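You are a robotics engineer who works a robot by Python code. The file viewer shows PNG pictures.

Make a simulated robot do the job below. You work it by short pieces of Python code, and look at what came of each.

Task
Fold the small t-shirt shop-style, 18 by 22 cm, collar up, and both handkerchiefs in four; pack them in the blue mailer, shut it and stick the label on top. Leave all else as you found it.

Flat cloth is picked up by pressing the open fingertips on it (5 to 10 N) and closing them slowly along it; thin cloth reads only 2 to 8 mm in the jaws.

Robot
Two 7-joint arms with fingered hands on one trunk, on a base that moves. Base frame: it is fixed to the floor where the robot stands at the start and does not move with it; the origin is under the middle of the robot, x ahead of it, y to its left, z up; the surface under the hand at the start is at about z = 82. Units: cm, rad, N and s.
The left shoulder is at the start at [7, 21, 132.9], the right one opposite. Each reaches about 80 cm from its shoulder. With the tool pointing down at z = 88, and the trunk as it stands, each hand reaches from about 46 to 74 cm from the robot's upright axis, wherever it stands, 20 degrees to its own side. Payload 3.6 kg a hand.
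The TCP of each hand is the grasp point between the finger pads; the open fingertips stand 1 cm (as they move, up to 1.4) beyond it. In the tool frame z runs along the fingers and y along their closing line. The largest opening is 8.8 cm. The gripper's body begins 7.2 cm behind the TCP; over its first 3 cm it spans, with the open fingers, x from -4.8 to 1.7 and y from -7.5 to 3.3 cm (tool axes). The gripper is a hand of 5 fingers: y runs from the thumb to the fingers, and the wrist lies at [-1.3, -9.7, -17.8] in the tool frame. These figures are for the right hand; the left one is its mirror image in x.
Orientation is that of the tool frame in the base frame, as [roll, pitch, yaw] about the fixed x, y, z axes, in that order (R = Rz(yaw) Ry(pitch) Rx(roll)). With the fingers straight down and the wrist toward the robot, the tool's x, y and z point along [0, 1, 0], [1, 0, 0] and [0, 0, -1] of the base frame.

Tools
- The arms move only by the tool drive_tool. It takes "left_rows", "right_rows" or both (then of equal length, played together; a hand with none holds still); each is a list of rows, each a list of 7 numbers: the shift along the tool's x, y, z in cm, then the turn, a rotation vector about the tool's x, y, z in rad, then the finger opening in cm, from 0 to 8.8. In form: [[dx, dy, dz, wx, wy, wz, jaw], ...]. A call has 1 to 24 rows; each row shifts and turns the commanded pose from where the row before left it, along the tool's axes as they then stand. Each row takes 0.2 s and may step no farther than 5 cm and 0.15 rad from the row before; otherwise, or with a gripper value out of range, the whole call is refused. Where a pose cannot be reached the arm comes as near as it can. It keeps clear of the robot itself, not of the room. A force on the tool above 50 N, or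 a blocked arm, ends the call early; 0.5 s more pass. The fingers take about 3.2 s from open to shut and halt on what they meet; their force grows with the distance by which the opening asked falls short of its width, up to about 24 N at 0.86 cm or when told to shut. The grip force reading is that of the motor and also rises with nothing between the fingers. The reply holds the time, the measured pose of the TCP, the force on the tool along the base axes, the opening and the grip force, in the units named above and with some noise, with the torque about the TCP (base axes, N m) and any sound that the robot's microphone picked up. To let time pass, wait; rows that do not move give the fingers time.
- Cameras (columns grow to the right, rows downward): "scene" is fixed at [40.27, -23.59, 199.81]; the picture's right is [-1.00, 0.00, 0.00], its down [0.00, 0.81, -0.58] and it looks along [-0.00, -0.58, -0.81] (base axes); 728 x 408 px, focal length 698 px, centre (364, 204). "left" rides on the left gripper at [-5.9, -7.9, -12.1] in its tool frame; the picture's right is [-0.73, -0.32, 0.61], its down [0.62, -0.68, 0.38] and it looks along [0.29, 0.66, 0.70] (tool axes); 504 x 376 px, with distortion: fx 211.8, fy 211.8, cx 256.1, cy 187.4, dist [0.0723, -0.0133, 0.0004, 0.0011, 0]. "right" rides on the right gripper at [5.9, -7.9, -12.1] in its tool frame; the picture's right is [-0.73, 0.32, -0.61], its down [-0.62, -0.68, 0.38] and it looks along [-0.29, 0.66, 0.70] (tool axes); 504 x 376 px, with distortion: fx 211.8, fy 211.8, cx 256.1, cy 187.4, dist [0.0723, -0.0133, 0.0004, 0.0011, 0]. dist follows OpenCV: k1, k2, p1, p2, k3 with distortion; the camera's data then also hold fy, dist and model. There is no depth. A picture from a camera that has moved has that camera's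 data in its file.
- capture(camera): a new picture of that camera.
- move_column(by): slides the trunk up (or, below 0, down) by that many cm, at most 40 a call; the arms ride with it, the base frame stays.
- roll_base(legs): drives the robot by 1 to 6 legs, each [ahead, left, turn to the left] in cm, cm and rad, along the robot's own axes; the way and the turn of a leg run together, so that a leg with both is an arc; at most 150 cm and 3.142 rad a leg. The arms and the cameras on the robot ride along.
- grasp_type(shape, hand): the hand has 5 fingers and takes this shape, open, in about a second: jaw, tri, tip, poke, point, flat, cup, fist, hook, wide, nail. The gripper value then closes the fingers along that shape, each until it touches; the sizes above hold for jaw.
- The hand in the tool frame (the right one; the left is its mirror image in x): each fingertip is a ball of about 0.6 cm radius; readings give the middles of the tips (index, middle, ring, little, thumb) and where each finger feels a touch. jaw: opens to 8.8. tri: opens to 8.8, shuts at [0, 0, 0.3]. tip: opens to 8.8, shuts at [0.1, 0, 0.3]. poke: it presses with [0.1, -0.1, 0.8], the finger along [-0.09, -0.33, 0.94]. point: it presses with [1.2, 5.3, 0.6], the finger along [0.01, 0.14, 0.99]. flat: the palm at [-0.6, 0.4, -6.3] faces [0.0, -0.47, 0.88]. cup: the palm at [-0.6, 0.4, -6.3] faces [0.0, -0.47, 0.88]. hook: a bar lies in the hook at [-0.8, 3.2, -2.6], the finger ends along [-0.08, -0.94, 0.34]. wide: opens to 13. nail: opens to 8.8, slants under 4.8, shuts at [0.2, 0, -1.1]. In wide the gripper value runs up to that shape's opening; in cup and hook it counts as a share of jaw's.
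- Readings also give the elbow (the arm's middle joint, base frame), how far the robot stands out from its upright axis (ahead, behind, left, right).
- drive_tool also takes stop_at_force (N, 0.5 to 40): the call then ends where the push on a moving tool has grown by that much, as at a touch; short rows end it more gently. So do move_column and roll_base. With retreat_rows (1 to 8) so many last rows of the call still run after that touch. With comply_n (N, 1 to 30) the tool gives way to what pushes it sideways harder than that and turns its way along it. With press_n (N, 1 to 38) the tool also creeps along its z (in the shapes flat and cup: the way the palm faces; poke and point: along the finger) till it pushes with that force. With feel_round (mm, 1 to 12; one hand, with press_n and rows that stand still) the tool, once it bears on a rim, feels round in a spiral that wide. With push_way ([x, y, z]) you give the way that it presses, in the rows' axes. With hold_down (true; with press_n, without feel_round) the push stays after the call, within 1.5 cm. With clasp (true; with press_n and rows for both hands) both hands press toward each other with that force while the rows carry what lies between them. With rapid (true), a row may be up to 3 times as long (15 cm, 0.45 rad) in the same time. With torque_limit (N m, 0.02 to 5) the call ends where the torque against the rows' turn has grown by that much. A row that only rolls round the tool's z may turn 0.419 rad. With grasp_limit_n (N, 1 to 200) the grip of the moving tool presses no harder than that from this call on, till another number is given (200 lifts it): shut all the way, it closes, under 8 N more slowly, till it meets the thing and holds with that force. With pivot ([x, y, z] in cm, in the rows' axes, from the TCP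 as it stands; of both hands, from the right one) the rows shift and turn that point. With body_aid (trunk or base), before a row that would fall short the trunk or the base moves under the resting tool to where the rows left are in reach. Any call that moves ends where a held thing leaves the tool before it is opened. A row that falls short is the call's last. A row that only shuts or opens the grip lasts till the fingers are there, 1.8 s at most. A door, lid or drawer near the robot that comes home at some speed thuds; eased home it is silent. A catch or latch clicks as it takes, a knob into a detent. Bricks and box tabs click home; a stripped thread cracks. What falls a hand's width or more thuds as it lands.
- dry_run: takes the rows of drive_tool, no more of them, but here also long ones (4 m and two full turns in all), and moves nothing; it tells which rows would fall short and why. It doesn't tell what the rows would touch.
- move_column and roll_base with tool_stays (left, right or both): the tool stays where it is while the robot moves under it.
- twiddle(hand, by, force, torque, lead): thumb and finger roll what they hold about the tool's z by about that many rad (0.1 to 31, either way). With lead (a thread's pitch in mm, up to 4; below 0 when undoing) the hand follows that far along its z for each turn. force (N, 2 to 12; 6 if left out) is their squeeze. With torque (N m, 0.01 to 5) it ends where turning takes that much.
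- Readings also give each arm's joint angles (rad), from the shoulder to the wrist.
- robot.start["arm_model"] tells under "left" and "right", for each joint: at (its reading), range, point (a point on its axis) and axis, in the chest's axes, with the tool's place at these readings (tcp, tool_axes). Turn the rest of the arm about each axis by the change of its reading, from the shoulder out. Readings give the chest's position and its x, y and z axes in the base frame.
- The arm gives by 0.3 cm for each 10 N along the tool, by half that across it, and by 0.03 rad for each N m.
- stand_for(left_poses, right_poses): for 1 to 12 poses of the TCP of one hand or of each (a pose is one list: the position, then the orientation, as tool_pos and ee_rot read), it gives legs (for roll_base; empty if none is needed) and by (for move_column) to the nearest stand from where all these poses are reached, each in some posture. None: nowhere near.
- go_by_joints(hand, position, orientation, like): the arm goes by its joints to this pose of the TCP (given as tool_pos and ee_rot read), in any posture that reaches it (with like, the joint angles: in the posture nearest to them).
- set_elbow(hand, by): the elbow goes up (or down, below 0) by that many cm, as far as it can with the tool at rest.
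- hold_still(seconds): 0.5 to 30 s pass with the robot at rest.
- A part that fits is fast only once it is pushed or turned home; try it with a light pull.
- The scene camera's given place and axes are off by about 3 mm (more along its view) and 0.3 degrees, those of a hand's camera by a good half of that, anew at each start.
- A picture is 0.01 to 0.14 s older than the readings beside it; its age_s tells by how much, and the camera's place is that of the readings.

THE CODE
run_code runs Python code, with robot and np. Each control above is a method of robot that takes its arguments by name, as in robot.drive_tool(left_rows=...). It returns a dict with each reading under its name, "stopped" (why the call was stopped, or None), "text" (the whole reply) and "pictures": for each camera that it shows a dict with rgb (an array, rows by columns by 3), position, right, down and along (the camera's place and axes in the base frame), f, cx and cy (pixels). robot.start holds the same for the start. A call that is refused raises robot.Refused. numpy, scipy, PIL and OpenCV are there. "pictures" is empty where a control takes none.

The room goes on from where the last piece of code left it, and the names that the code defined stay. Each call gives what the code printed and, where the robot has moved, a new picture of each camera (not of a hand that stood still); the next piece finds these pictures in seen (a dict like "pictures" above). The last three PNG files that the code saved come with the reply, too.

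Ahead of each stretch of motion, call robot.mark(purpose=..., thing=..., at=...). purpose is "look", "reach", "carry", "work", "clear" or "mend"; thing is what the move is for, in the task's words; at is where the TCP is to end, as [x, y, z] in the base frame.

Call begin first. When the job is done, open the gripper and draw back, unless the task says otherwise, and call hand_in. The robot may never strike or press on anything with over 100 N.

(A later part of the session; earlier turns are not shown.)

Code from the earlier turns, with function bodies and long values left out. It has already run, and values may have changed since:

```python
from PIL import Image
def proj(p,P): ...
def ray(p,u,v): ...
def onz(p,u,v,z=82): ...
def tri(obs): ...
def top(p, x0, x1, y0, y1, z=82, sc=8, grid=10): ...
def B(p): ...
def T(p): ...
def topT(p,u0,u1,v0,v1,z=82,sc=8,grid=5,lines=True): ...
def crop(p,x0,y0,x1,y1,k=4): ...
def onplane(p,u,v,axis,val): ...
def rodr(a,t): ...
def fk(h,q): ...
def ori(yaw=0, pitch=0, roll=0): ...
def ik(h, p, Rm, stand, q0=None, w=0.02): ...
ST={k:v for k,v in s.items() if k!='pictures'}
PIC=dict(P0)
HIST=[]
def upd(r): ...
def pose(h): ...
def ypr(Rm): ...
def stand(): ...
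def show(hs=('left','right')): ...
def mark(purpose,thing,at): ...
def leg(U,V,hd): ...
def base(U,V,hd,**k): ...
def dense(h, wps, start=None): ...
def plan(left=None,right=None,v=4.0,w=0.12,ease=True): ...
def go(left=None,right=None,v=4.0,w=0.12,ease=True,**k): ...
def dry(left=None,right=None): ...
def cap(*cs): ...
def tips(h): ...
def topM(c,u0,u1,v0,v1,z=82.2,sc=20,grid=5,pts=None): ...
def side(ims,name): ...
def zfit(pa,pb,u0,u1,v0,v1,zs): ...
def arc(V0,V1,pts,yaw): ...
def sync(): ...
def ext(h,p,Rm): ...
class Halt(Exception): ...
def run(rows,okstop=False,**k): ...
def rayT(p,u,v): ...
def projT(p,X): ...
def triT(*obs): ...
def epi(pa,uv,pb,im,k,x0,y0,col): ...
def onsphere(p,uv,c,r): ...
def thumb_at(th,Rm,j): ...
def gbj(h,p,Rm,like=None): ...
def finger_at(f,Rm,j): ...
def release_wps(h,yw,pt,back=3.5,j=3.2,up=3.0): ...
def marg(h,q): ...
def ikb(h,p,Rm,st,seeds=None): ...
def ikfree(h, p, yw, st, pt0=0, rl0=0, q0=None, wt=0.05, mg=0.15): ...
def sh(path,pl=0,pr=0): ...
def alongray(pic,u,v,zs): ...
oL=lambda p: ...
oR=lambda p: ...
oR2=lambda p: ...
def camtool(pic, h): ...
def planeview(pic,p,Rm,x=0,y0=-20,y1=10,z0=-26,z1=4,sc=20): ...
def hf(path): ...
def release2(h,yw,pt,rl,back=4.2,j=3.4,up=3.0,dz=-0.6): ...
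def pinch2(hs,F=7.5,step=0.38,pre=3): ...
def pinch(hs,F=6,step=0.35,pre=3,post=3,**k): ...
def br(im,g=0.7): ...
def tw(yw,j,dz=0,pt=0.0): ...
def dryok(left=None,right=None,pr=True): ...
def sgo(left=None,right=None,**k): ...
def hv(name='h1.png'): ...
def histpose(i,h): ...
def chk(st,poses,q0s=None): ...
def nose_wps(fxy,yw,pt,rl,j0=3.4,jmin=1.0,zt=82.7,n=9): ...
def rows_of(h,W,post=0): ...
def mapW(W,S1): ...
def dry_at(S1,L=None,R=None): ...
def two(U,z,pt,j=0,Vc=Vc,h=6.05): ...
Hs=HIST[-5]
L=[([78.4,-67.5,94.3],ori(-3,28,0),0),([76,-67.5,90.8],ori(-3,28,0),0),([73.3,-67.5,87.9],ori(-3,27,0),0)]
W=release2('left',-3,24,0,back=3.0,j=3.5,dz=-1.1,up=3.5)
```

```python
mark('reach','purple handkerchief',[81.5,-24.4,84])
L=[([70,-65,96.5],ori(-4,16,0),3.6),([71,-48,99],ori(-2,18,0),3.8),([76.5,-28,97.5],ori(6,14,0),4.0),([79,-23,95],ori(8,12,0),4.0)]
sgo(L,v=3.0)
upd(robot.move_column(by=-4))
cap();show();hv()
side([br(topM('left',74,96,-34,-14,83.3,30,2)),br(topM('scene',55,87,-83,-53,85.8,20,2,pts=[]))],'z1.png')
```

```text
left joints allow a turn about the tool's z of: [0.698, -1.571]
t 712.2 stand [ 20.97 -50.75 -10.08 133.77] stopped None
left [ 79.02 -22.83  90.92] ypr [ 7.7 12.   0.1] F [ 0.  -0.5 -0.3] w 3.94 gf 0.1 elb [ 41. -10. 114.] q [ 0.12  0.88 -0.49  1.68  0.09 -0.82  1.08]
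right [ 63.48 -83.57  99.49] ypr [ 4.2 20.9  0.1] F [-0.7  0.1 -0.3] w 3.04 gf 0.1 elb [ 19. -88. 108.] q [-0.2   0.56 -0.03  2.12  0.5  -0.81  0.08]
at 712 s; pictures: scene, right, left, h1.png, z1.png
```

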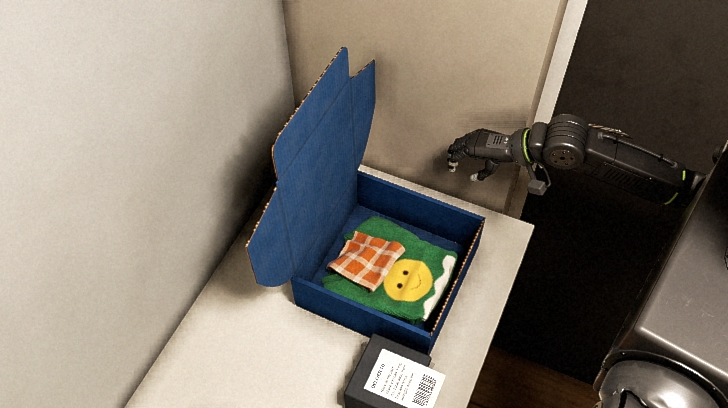

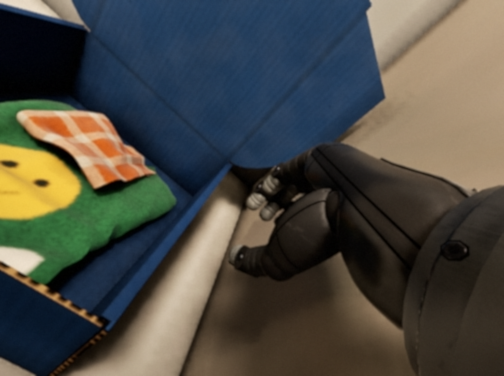

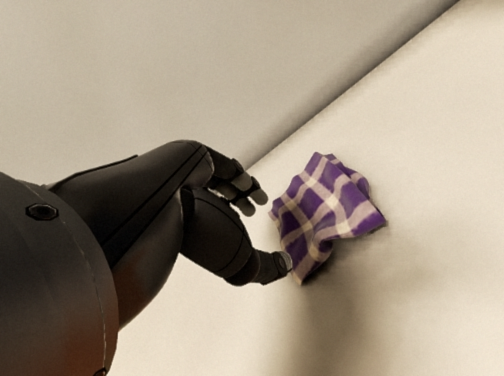

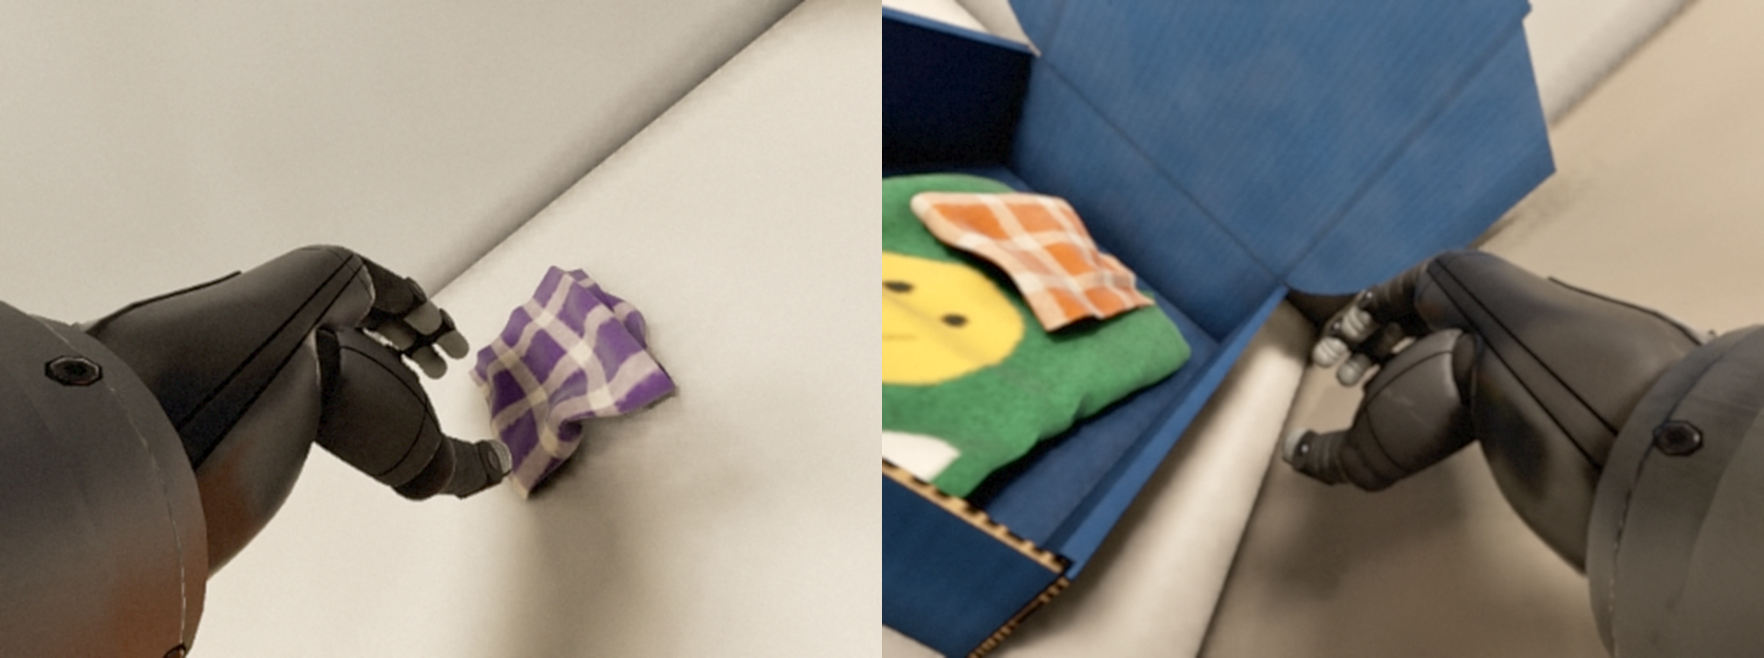

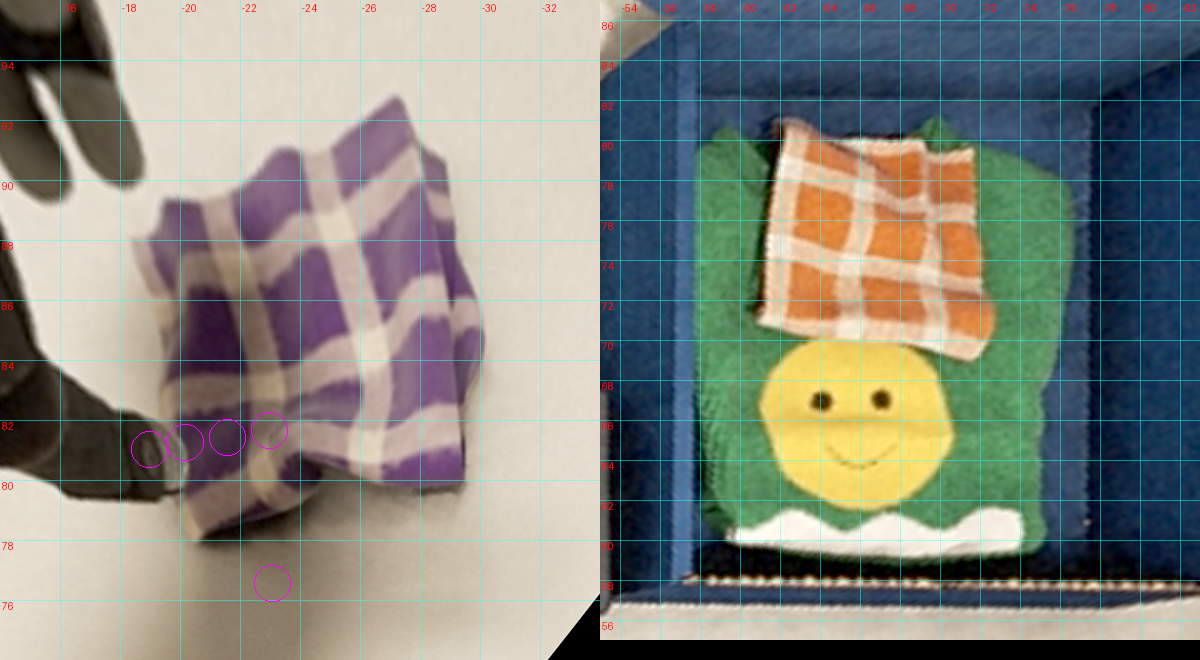

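```python
NO=nose_wps((83.0,-24.1),9,20,0,j0=4.0,jmin=.7,zt=82.8,n=11)
sgo([(NO[0][0]+[0,0,2.5],ori(9,17,0),4.0),NO[0]],v=[1.8,1.0])
cap('left');a=br(Image.fromarray(PIC['left']['rgb']).resize((882,658),Image.LANCZOS));show(['left'])
run({'left_rows':rows_of('left',NO[1:],3)},okstop=True,grasp_limit_n=14)
show(['left'])
mark('carry','purple handkerchief',[63.5,-67.5,87])
pl,Rl=pose('left')
go([(pl+[0,0,1.2],Rl,0),(pl+[.5,0,4.5],Rl,0)],v=1.0,okstop=True)
cap();show(['left']);print(ST['left_fingertips'])
side([a,br(Image.fromarray(PIC['left']['rgb']).resize((882,658),Image.LANCZOS))],'h1.png')
```

```text
left joints allow a turn about the tool's z of: [5.76, -2.967]
t 714.2 stand [ 20.97 -50.75 -10.08 133.78] stopped None
left [ 80.5  -24.56  83.89] ypr [ 9.2 19.9 -0.3] F [-0.4  1.  -1.2] w 3.96 gf 0.0 elb [ 40. -16. 108.] q [ 0.1   0.61 -0.44  1.39 -0.36 -0.59  1.24]
left joints allow a turn about the tool's z of: [2.094, -2.269]
t 718.3 stand [ 20.97 -50.75 -10.08 133.78] stopped None
left [ 82.06 -24.31  83.3 ] ypr [ 8.9 20.   0.2] F [-0.3 -0.1 -1. ] w 0.73 gf 13.7 elb [ 41. -17. 108.] q [ 0.15  0.58 -0.45  1.3  -0.36 -0.56  1.23]
left joints allow a turn about the tool's z of: [5.76, -3.142]
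t 720.1 stand [ 20.97 -50.75 -10.08 133.83] stopped None
left [ 82.54 -24.35  87.78] ypr [ 8.9 20.   0.2] F [ 0.2 -0.8 -1.3] w 0.73 gf 14.3 elb [ 42. -14. 110.] q [ 0.16  0.68 -0.48  1.46 -0.23 -0.68  1.18]
[[-0.51, 0.9, 0.36], [1.01, 0.94, 0.13], [2.48, 0.61, 0.08], [3.62, 0.67, -1.01], [-0.14, -0.23, 0.1]]
at 720 s; pictures: scene, left, h1.png
```

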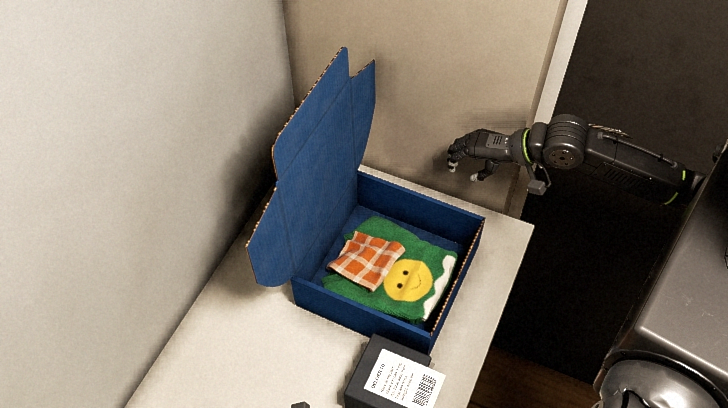

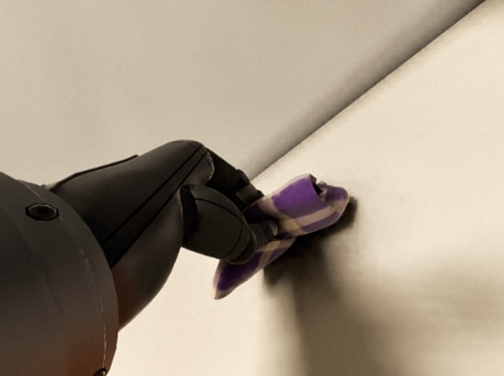

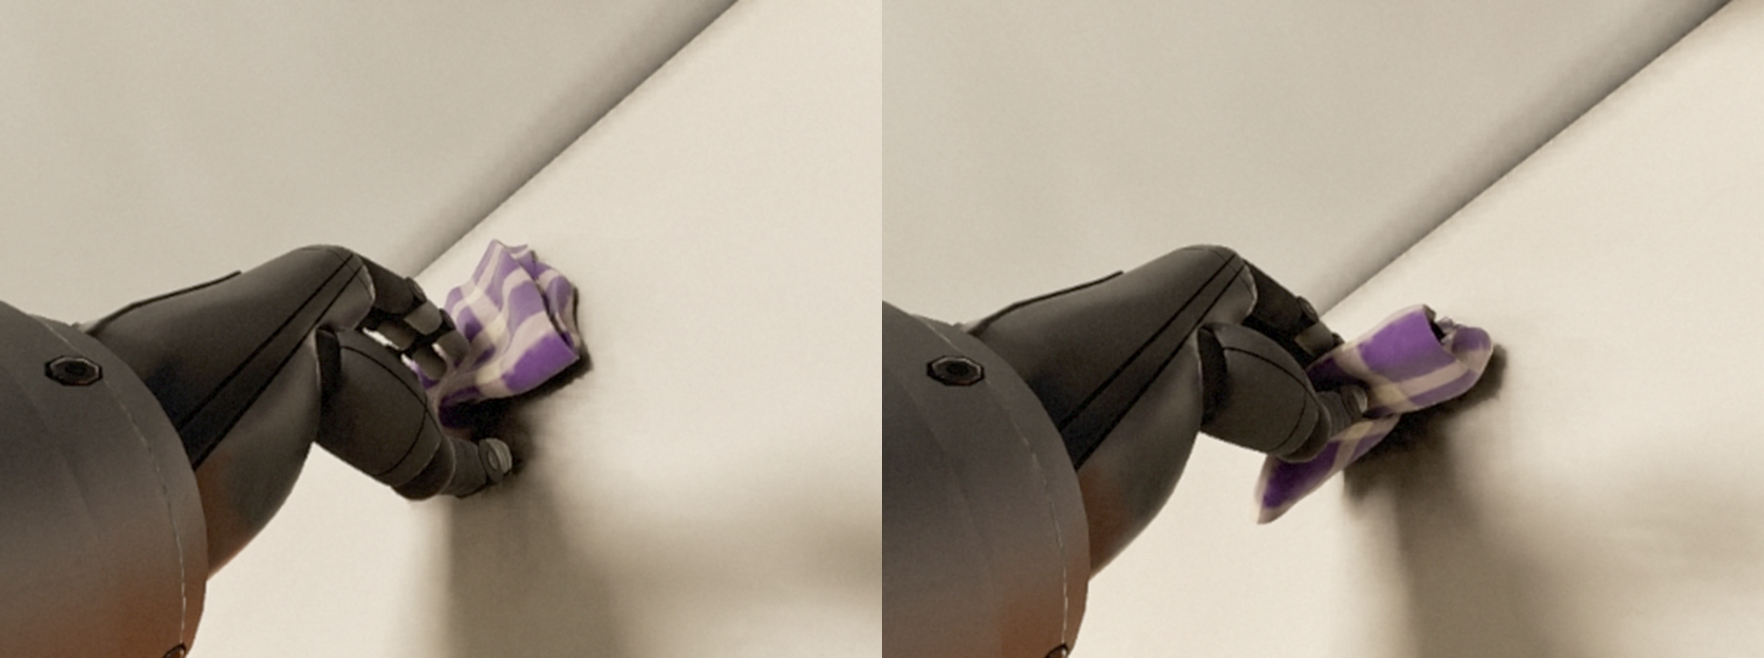

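```python
L=[([82,-25,95.5],ori(7,24,0),0),([75,-39,105],ori(0,28,0),0),([71,-59,105],ori(-8,31,0),0),([70,-67.5,98],ori(-10,32,0),0)]
L2=[([69.3,-67.5,94.5],ori(-10,31,0),0),([66.3,-67.5,90.8],ori(-10,19,0),0),([63.2,-67.4,87.4],ori(-10,6,0),0)]
assert dryok(L+L2)
go(L,v=2.6,okstop=True)
cap();show(['left']);s1=br(crop(PIC['scene'],280,150,500,370,4))
if not ST['stopped']:
    go(L2,v=1.2,okstop=True,stop_at_force=5)
cap();show(['left']);hv()
side([s1,br(crop(PIC['scene'],280,150,500,370,4))],'z1.png')
```

```text
left joints allow a turn about the tool's z of: [3.84, -0.175]
t 725.9 stand [ 20.97 -50.75 -10.08 133.81] stopped None
left [ 70.07 -67.62  98.07] ypr [-10.   32.1   0. ] F [ 0.2 -0.4 -1.8] w 0.7 gf 14.5 elb [ 42. -36. 105.] q [ 0.3  -0.02 -1.    1.59 -0.82 -1.16  1.17]
left joints allow a turn about the tool's z of: [2.793, -0.175]
t 731.6 stand [ 20.97 -50.75 -10.08 133.73] stopped None
left [ 63.2  -67.32  87.36] ypr [-9.9  6.   0.2] F [-1.3 -0.2 -1.5] w 0.7 gf 13.7 elb [ 42. -36. 105.] q [ 0.33 -0.02 -1.09  1.45 -0.4  -1.3   1.17]
at 732 s; pictures: scene, left, h1.png, z1.png
```

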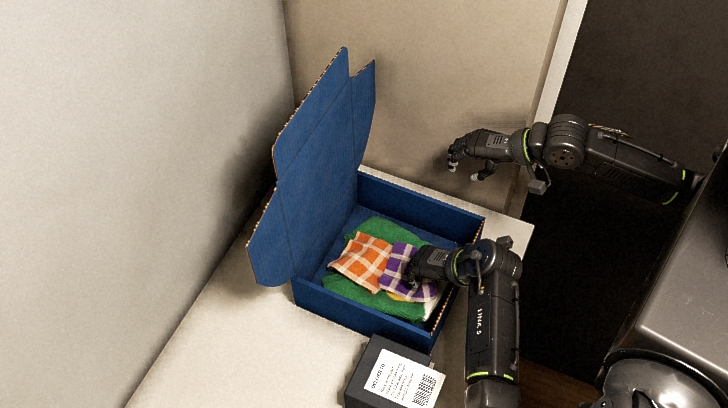

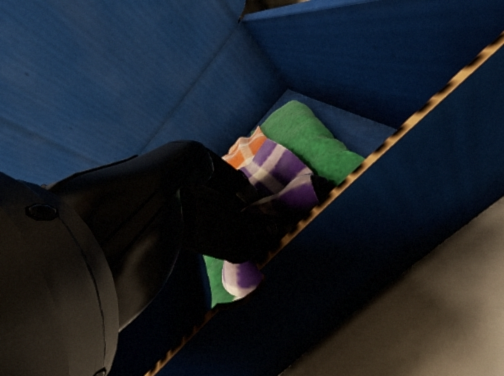

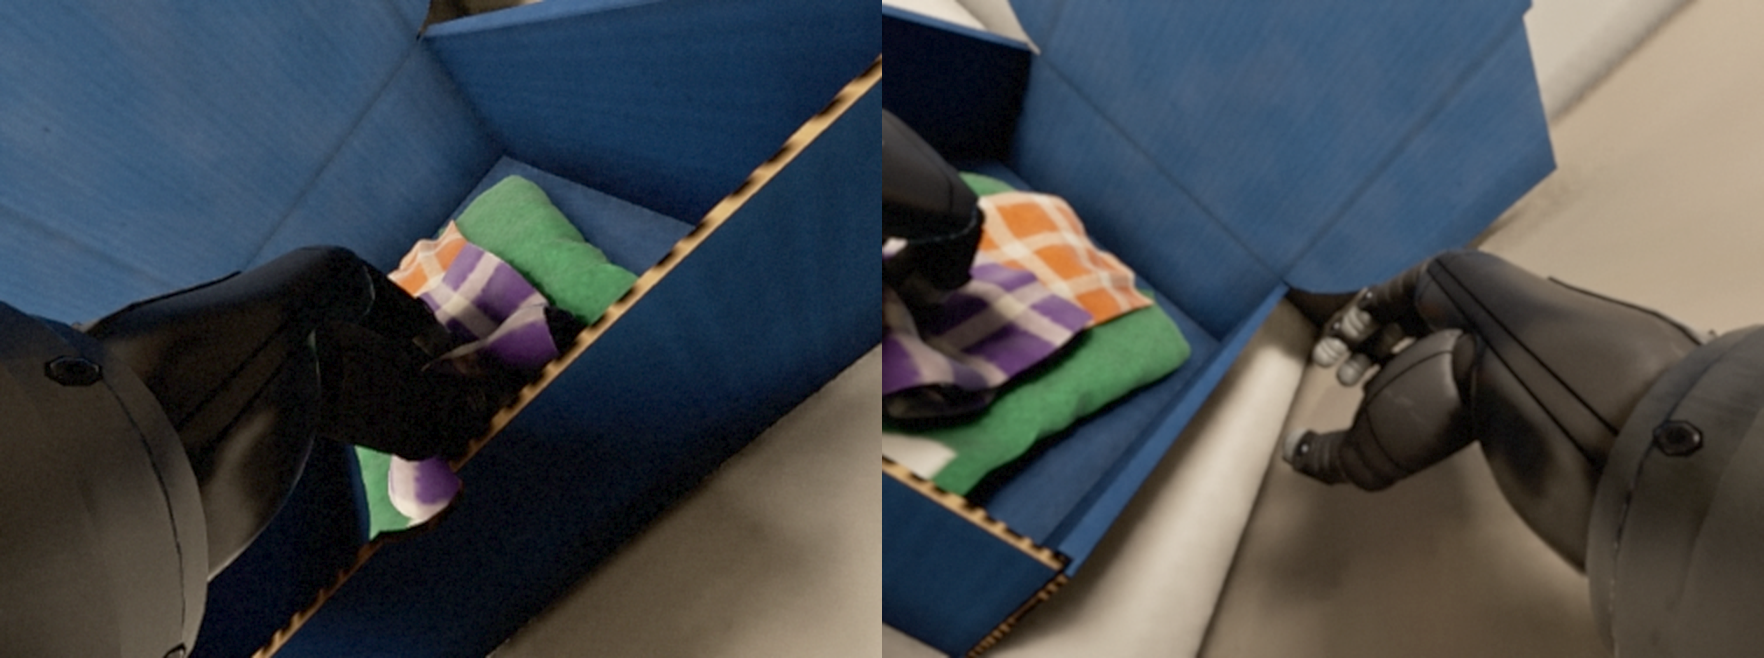

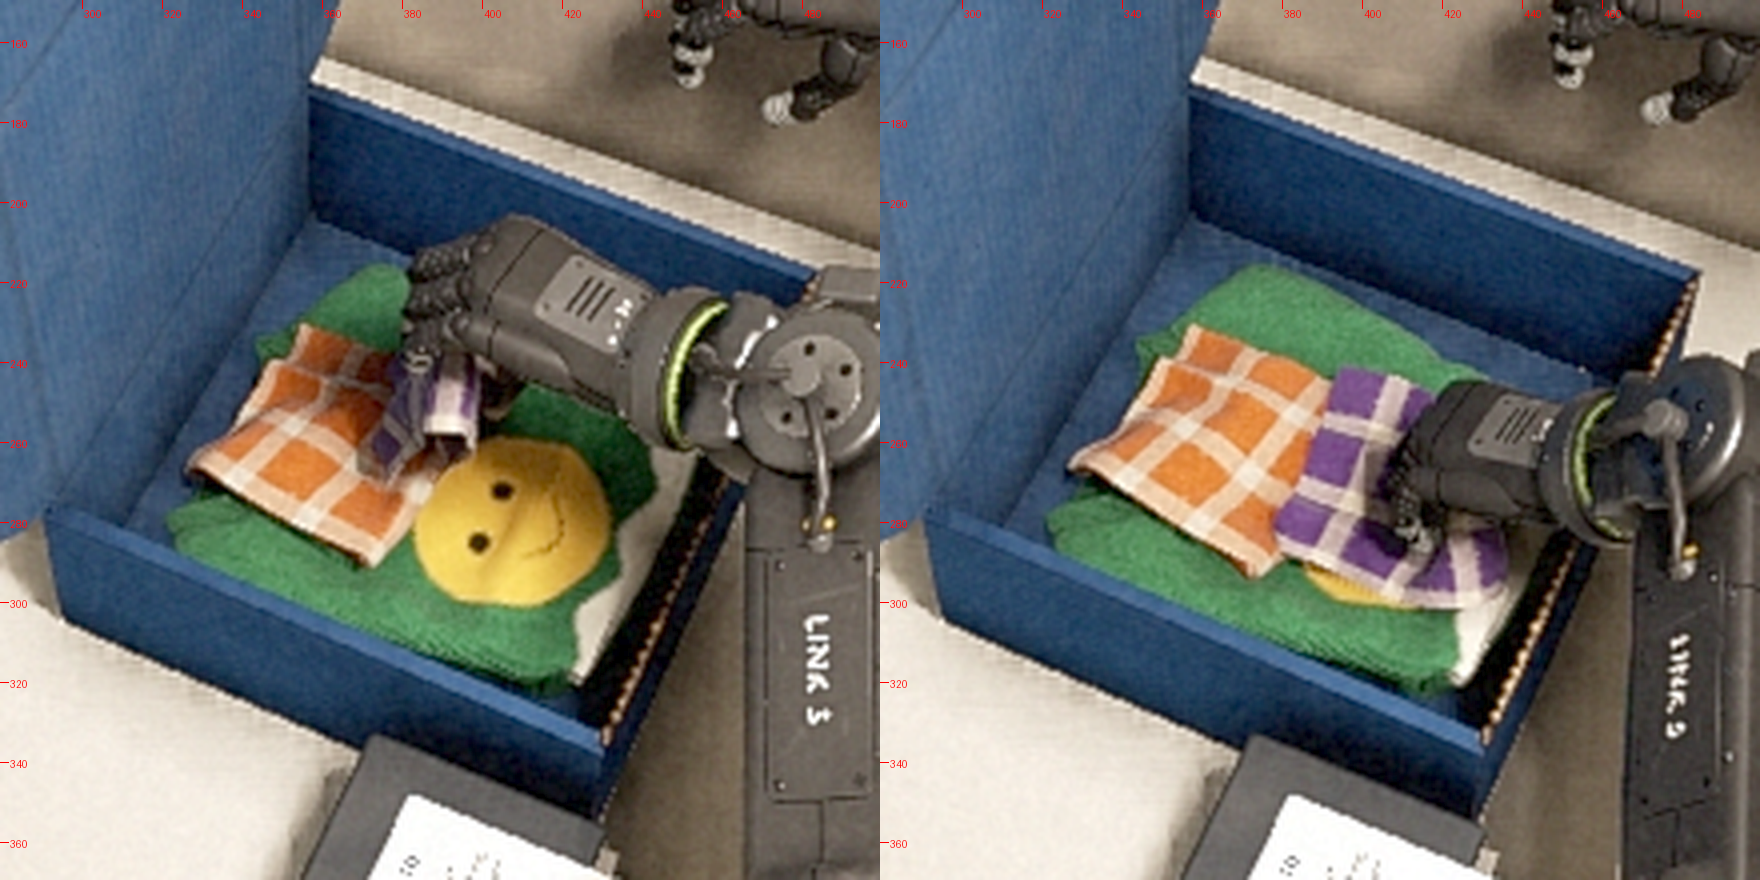

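```python
mark('clear','purple handkerchief',[66,-64,97])
W=[([63.5,-67.4,87.4],ori(-10,6,0),1.6),([64.1,-67.5,87.6],ori(-10,6,0),2.9)]
go(W,v=.17,okstop=True,ease=False)
if ST['stopped']: go(W[1:],v=.15,okstop=True,ease=False)
sgo([([64.1,-67.5,89.8],ori(-10,7,0),3.2),([64.5,-66.5,93.5],ori(-12,11,0),3.2)],v=1.2,okstop=True)
cap();show(['left']);hv()
br(crop(PIC['scene'],280,150,500,370,4)).save('z1.png')
```

```text
left joints allow a turn about the tool's z of: [2.793, -0.175]
left joints allow a turn about the tool's z of: [3.316, -0.175]
t 735.3 stand [ 20.97 -50.75 -10.08 133.73] stopped None
left [ 64.52 -66.47  93.52] ypr [-12.4  11.    0.1] F [ 0.  -1.  -1.5] w 3.19 gf 0.1 elb [ 43. -35. 105.] q [ 0.35  0.04 -1.07  1.67 -0.4  -1.38  1.07]
at 735 s; pictures: scene, left, h1.png, z1.png
```

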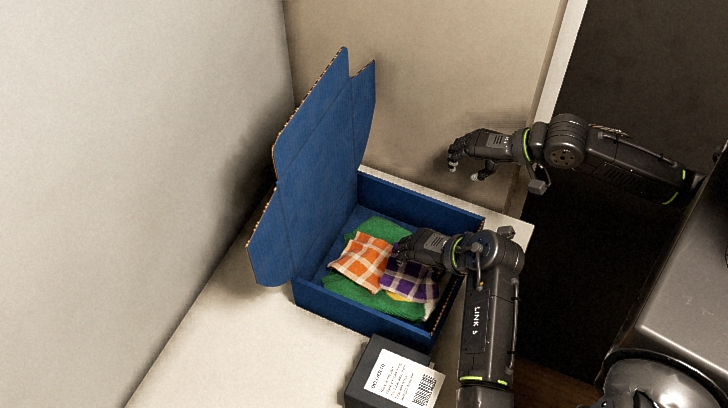

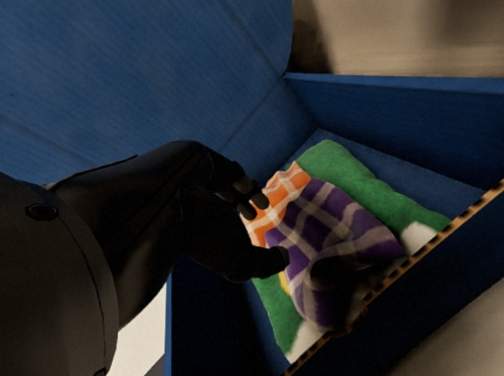

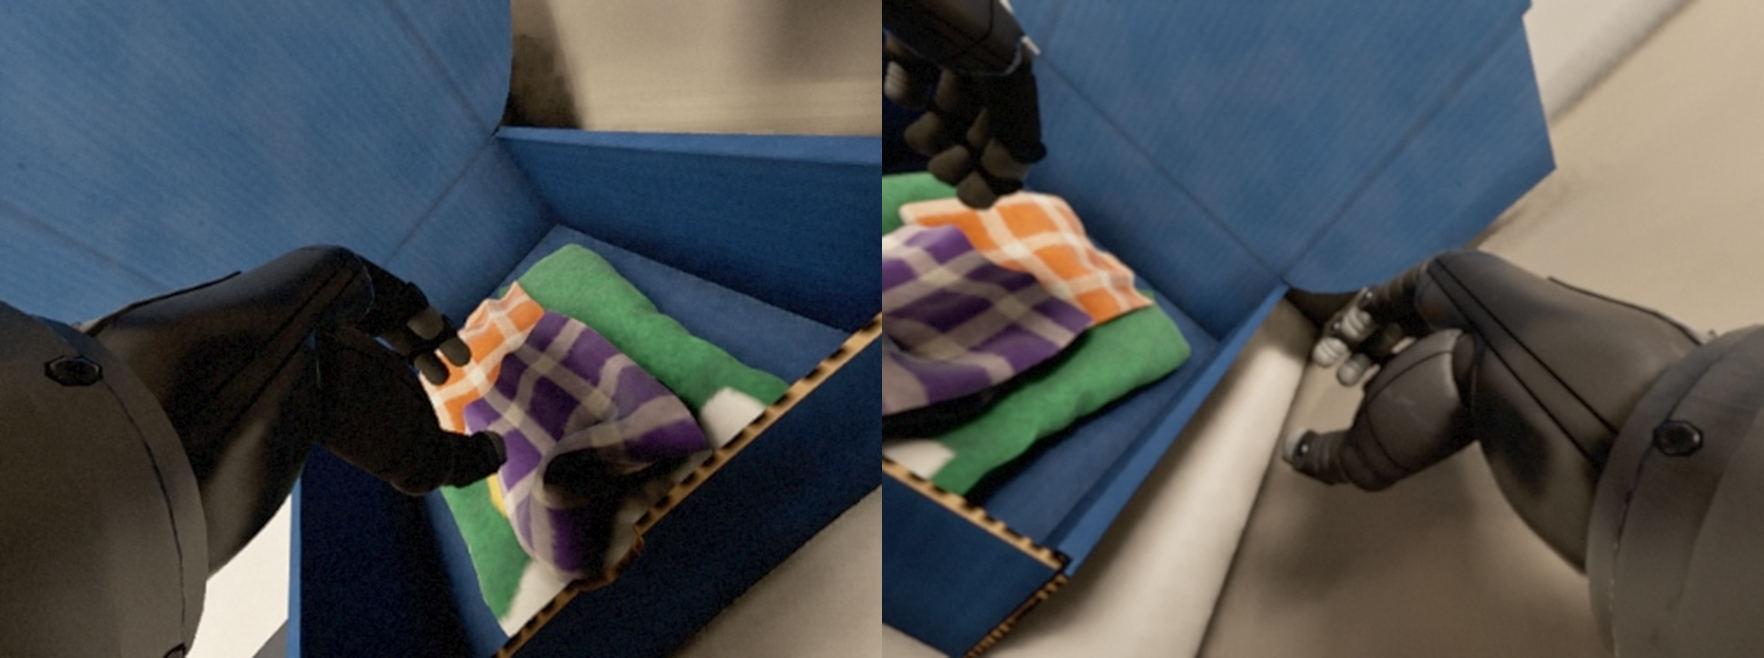

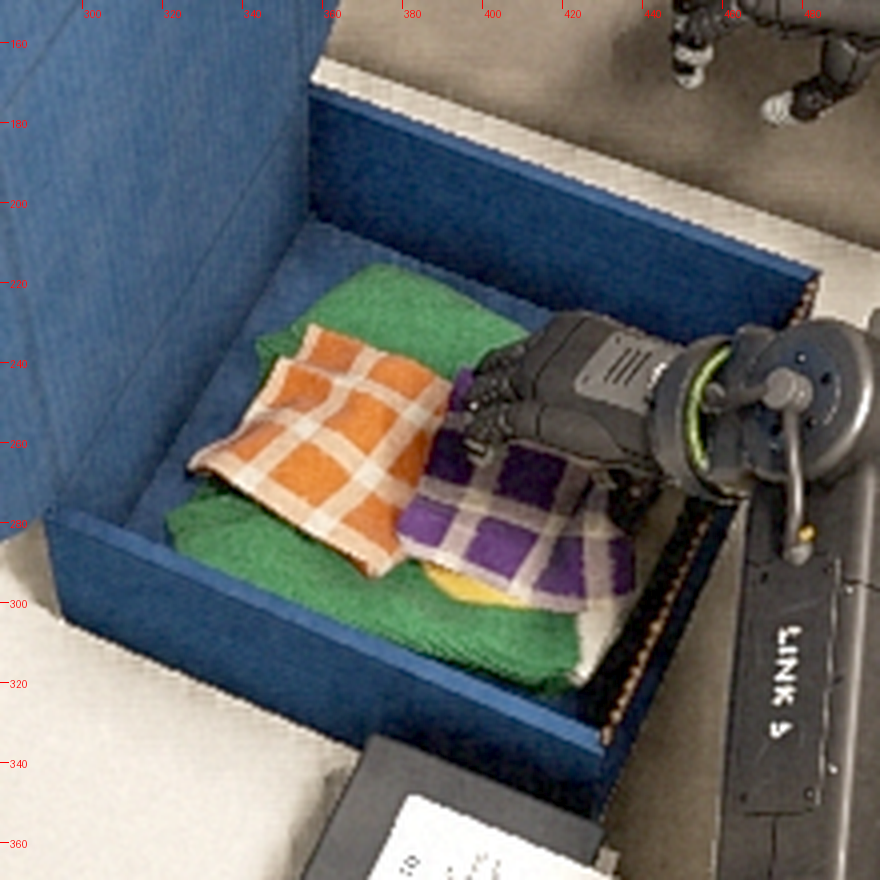

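```python
mark('work','purple handkerchief',[63.3,-67,85.8])
W=[([64.0,-66.9,91.8],ori(-12,9,0),0.3),([63.4,-67,89.5],ori(-12,6,0),0),([63.3,-67,85.7],ori(-12,3,0),0)]
sgo(W,v=[.3,.9,.9],okstop=True,stop_at_force=6)
show(['left'])
mark('clear','purple handkerchief',[66,-50,102])
sgo([([63.5,-67,89.5],ori(-12,6,0),0),([64.5,-64.5,95.5],ori(-13,14,0),0),([64,-55,101],ori(-18,22,0),0)],v=2.0,okstop=True)
cap();show(['left']);hv()
side([br(crop(PIC['scene'],280,150,500,370,4)),br(topM('scene',55,87,-83,-53,86,26,2,pts=[]))],'z1.png')
```

```text
left joints allow a turn about the tool's z of: [2.443, -0.175]
t 739.7 stand [ 20.97 -50.75 -10.08 133.85] stopped None
left [ 63.34 -67.05  85.75] ypr [-11.8   2.9  -0.2] F [-0.3 -0.5 -0.6] w 0.0 gf 14.2 elb [ 42. -36. 105.] q [ 0.33 -0.02 -1.06  1.41 -0.34 -1.24  1.12]
left joints allow a turn about the tool's z of: [5.411, -0.698]
t 742.7 stand [ 20.97 -50.75 -10.08 133.83] stopped None
left [ 64.01 -54.95 100.97] ypr [-18.   22.1   0. ] F [-0.2 -0.8 -1.5] w 0.0 gf 3.4 elb [ 37. -24. 104.] q [ 0.06  0.33 -0.81  2.22 -0.43 -1.25  0.78]
at 744 s; pictures: scene, left, h1.png, z1.png
```

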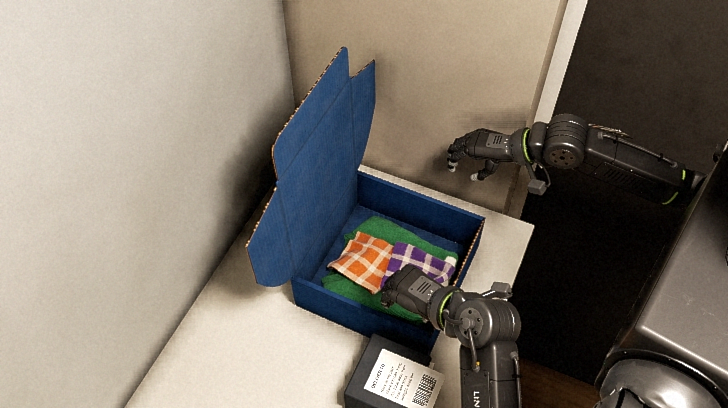

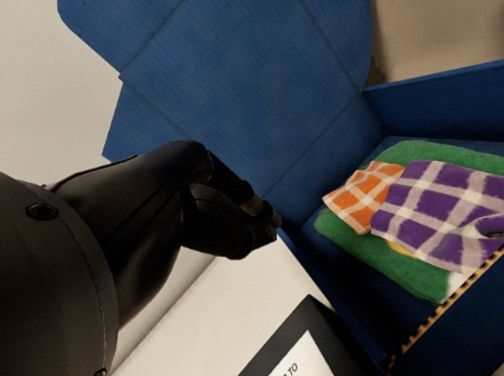

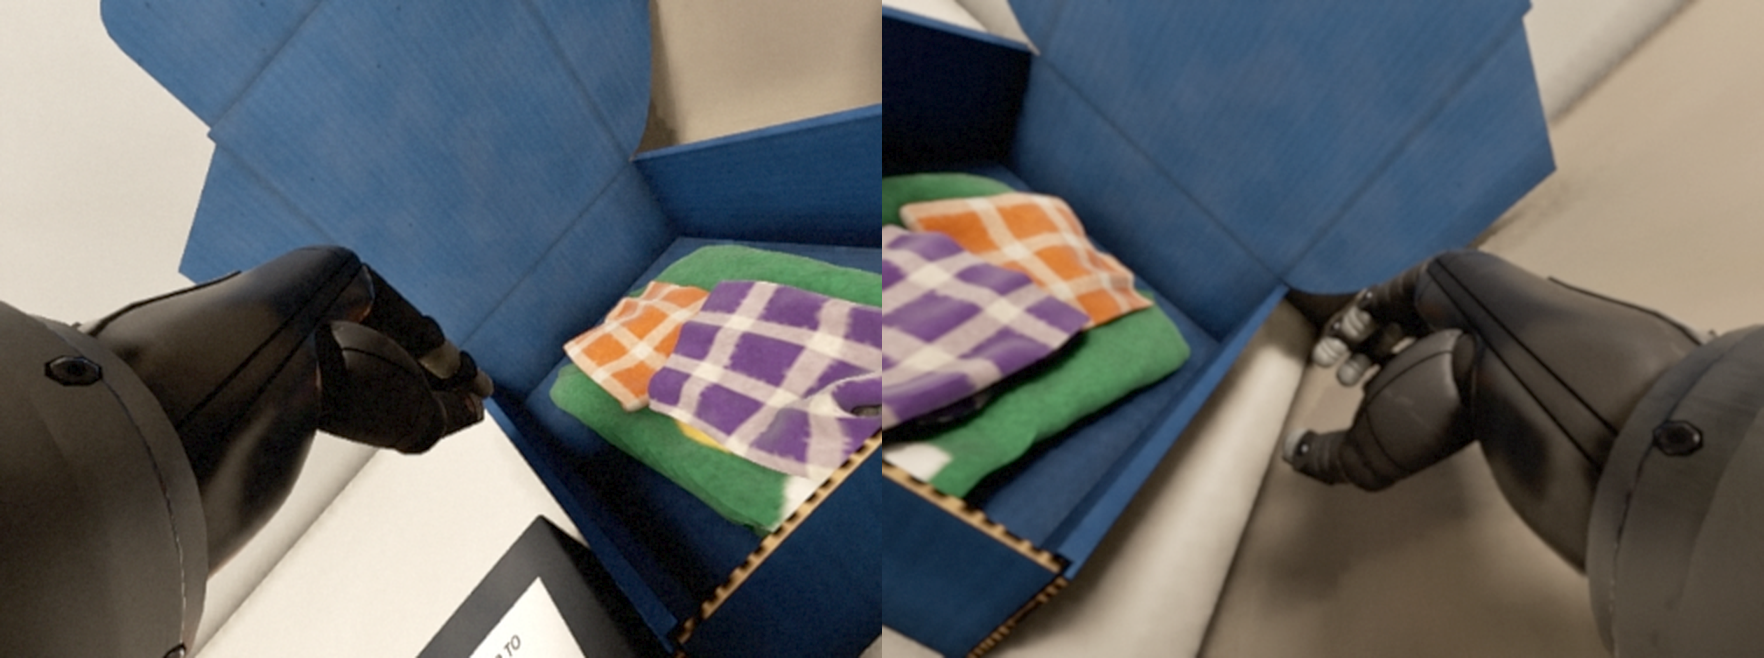

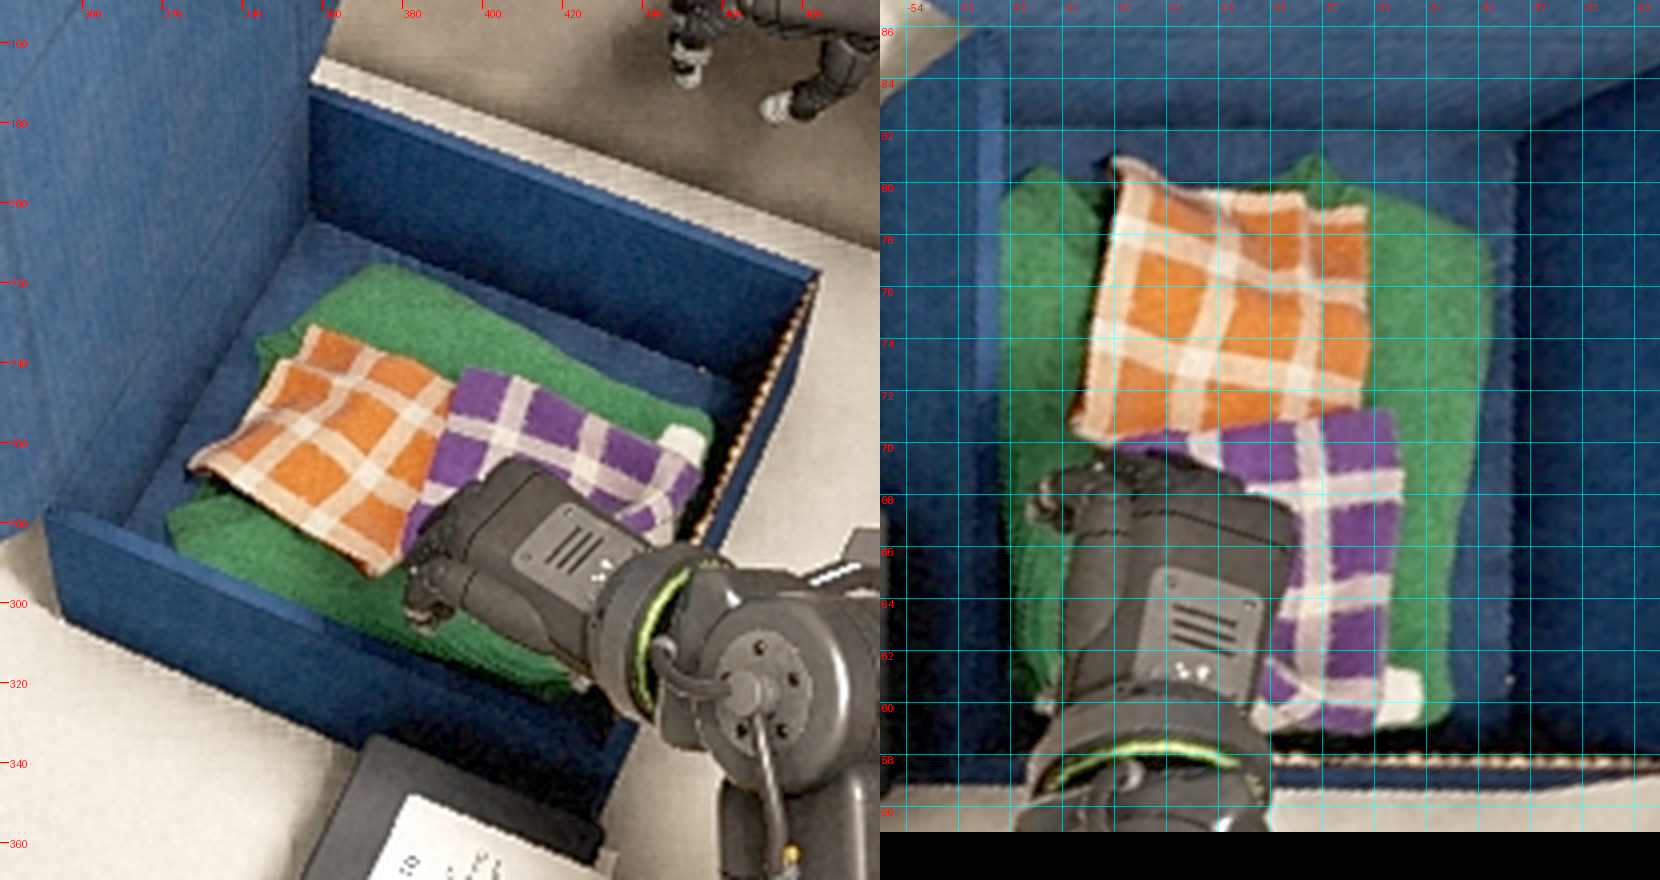

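```python
side([br(crop(PIC['scene'],235,35,390,300,4)),br(crop(PIC['left'],40,0,400,260,3),.6)],'z1.png')
IH=[i for i in range(len(HIST)) if abs(histpose(i,'left')[0][2]-116.0)<.3 and histpose(i,'left')[0][1]<-55][-1];print(IH)
side([br(crop(HIST[IH]['left'],140,0,500,345,2),.6),br(crop(HIST[IH]['right'],40,0,400,345,2),.6)],'z2.png')
br(crop(PIC['right'],60,0,400,200,4),.6).save('z3.png')
```

```text
156
at 744 s; pictures: z1.png, z2.png, z3.png
```

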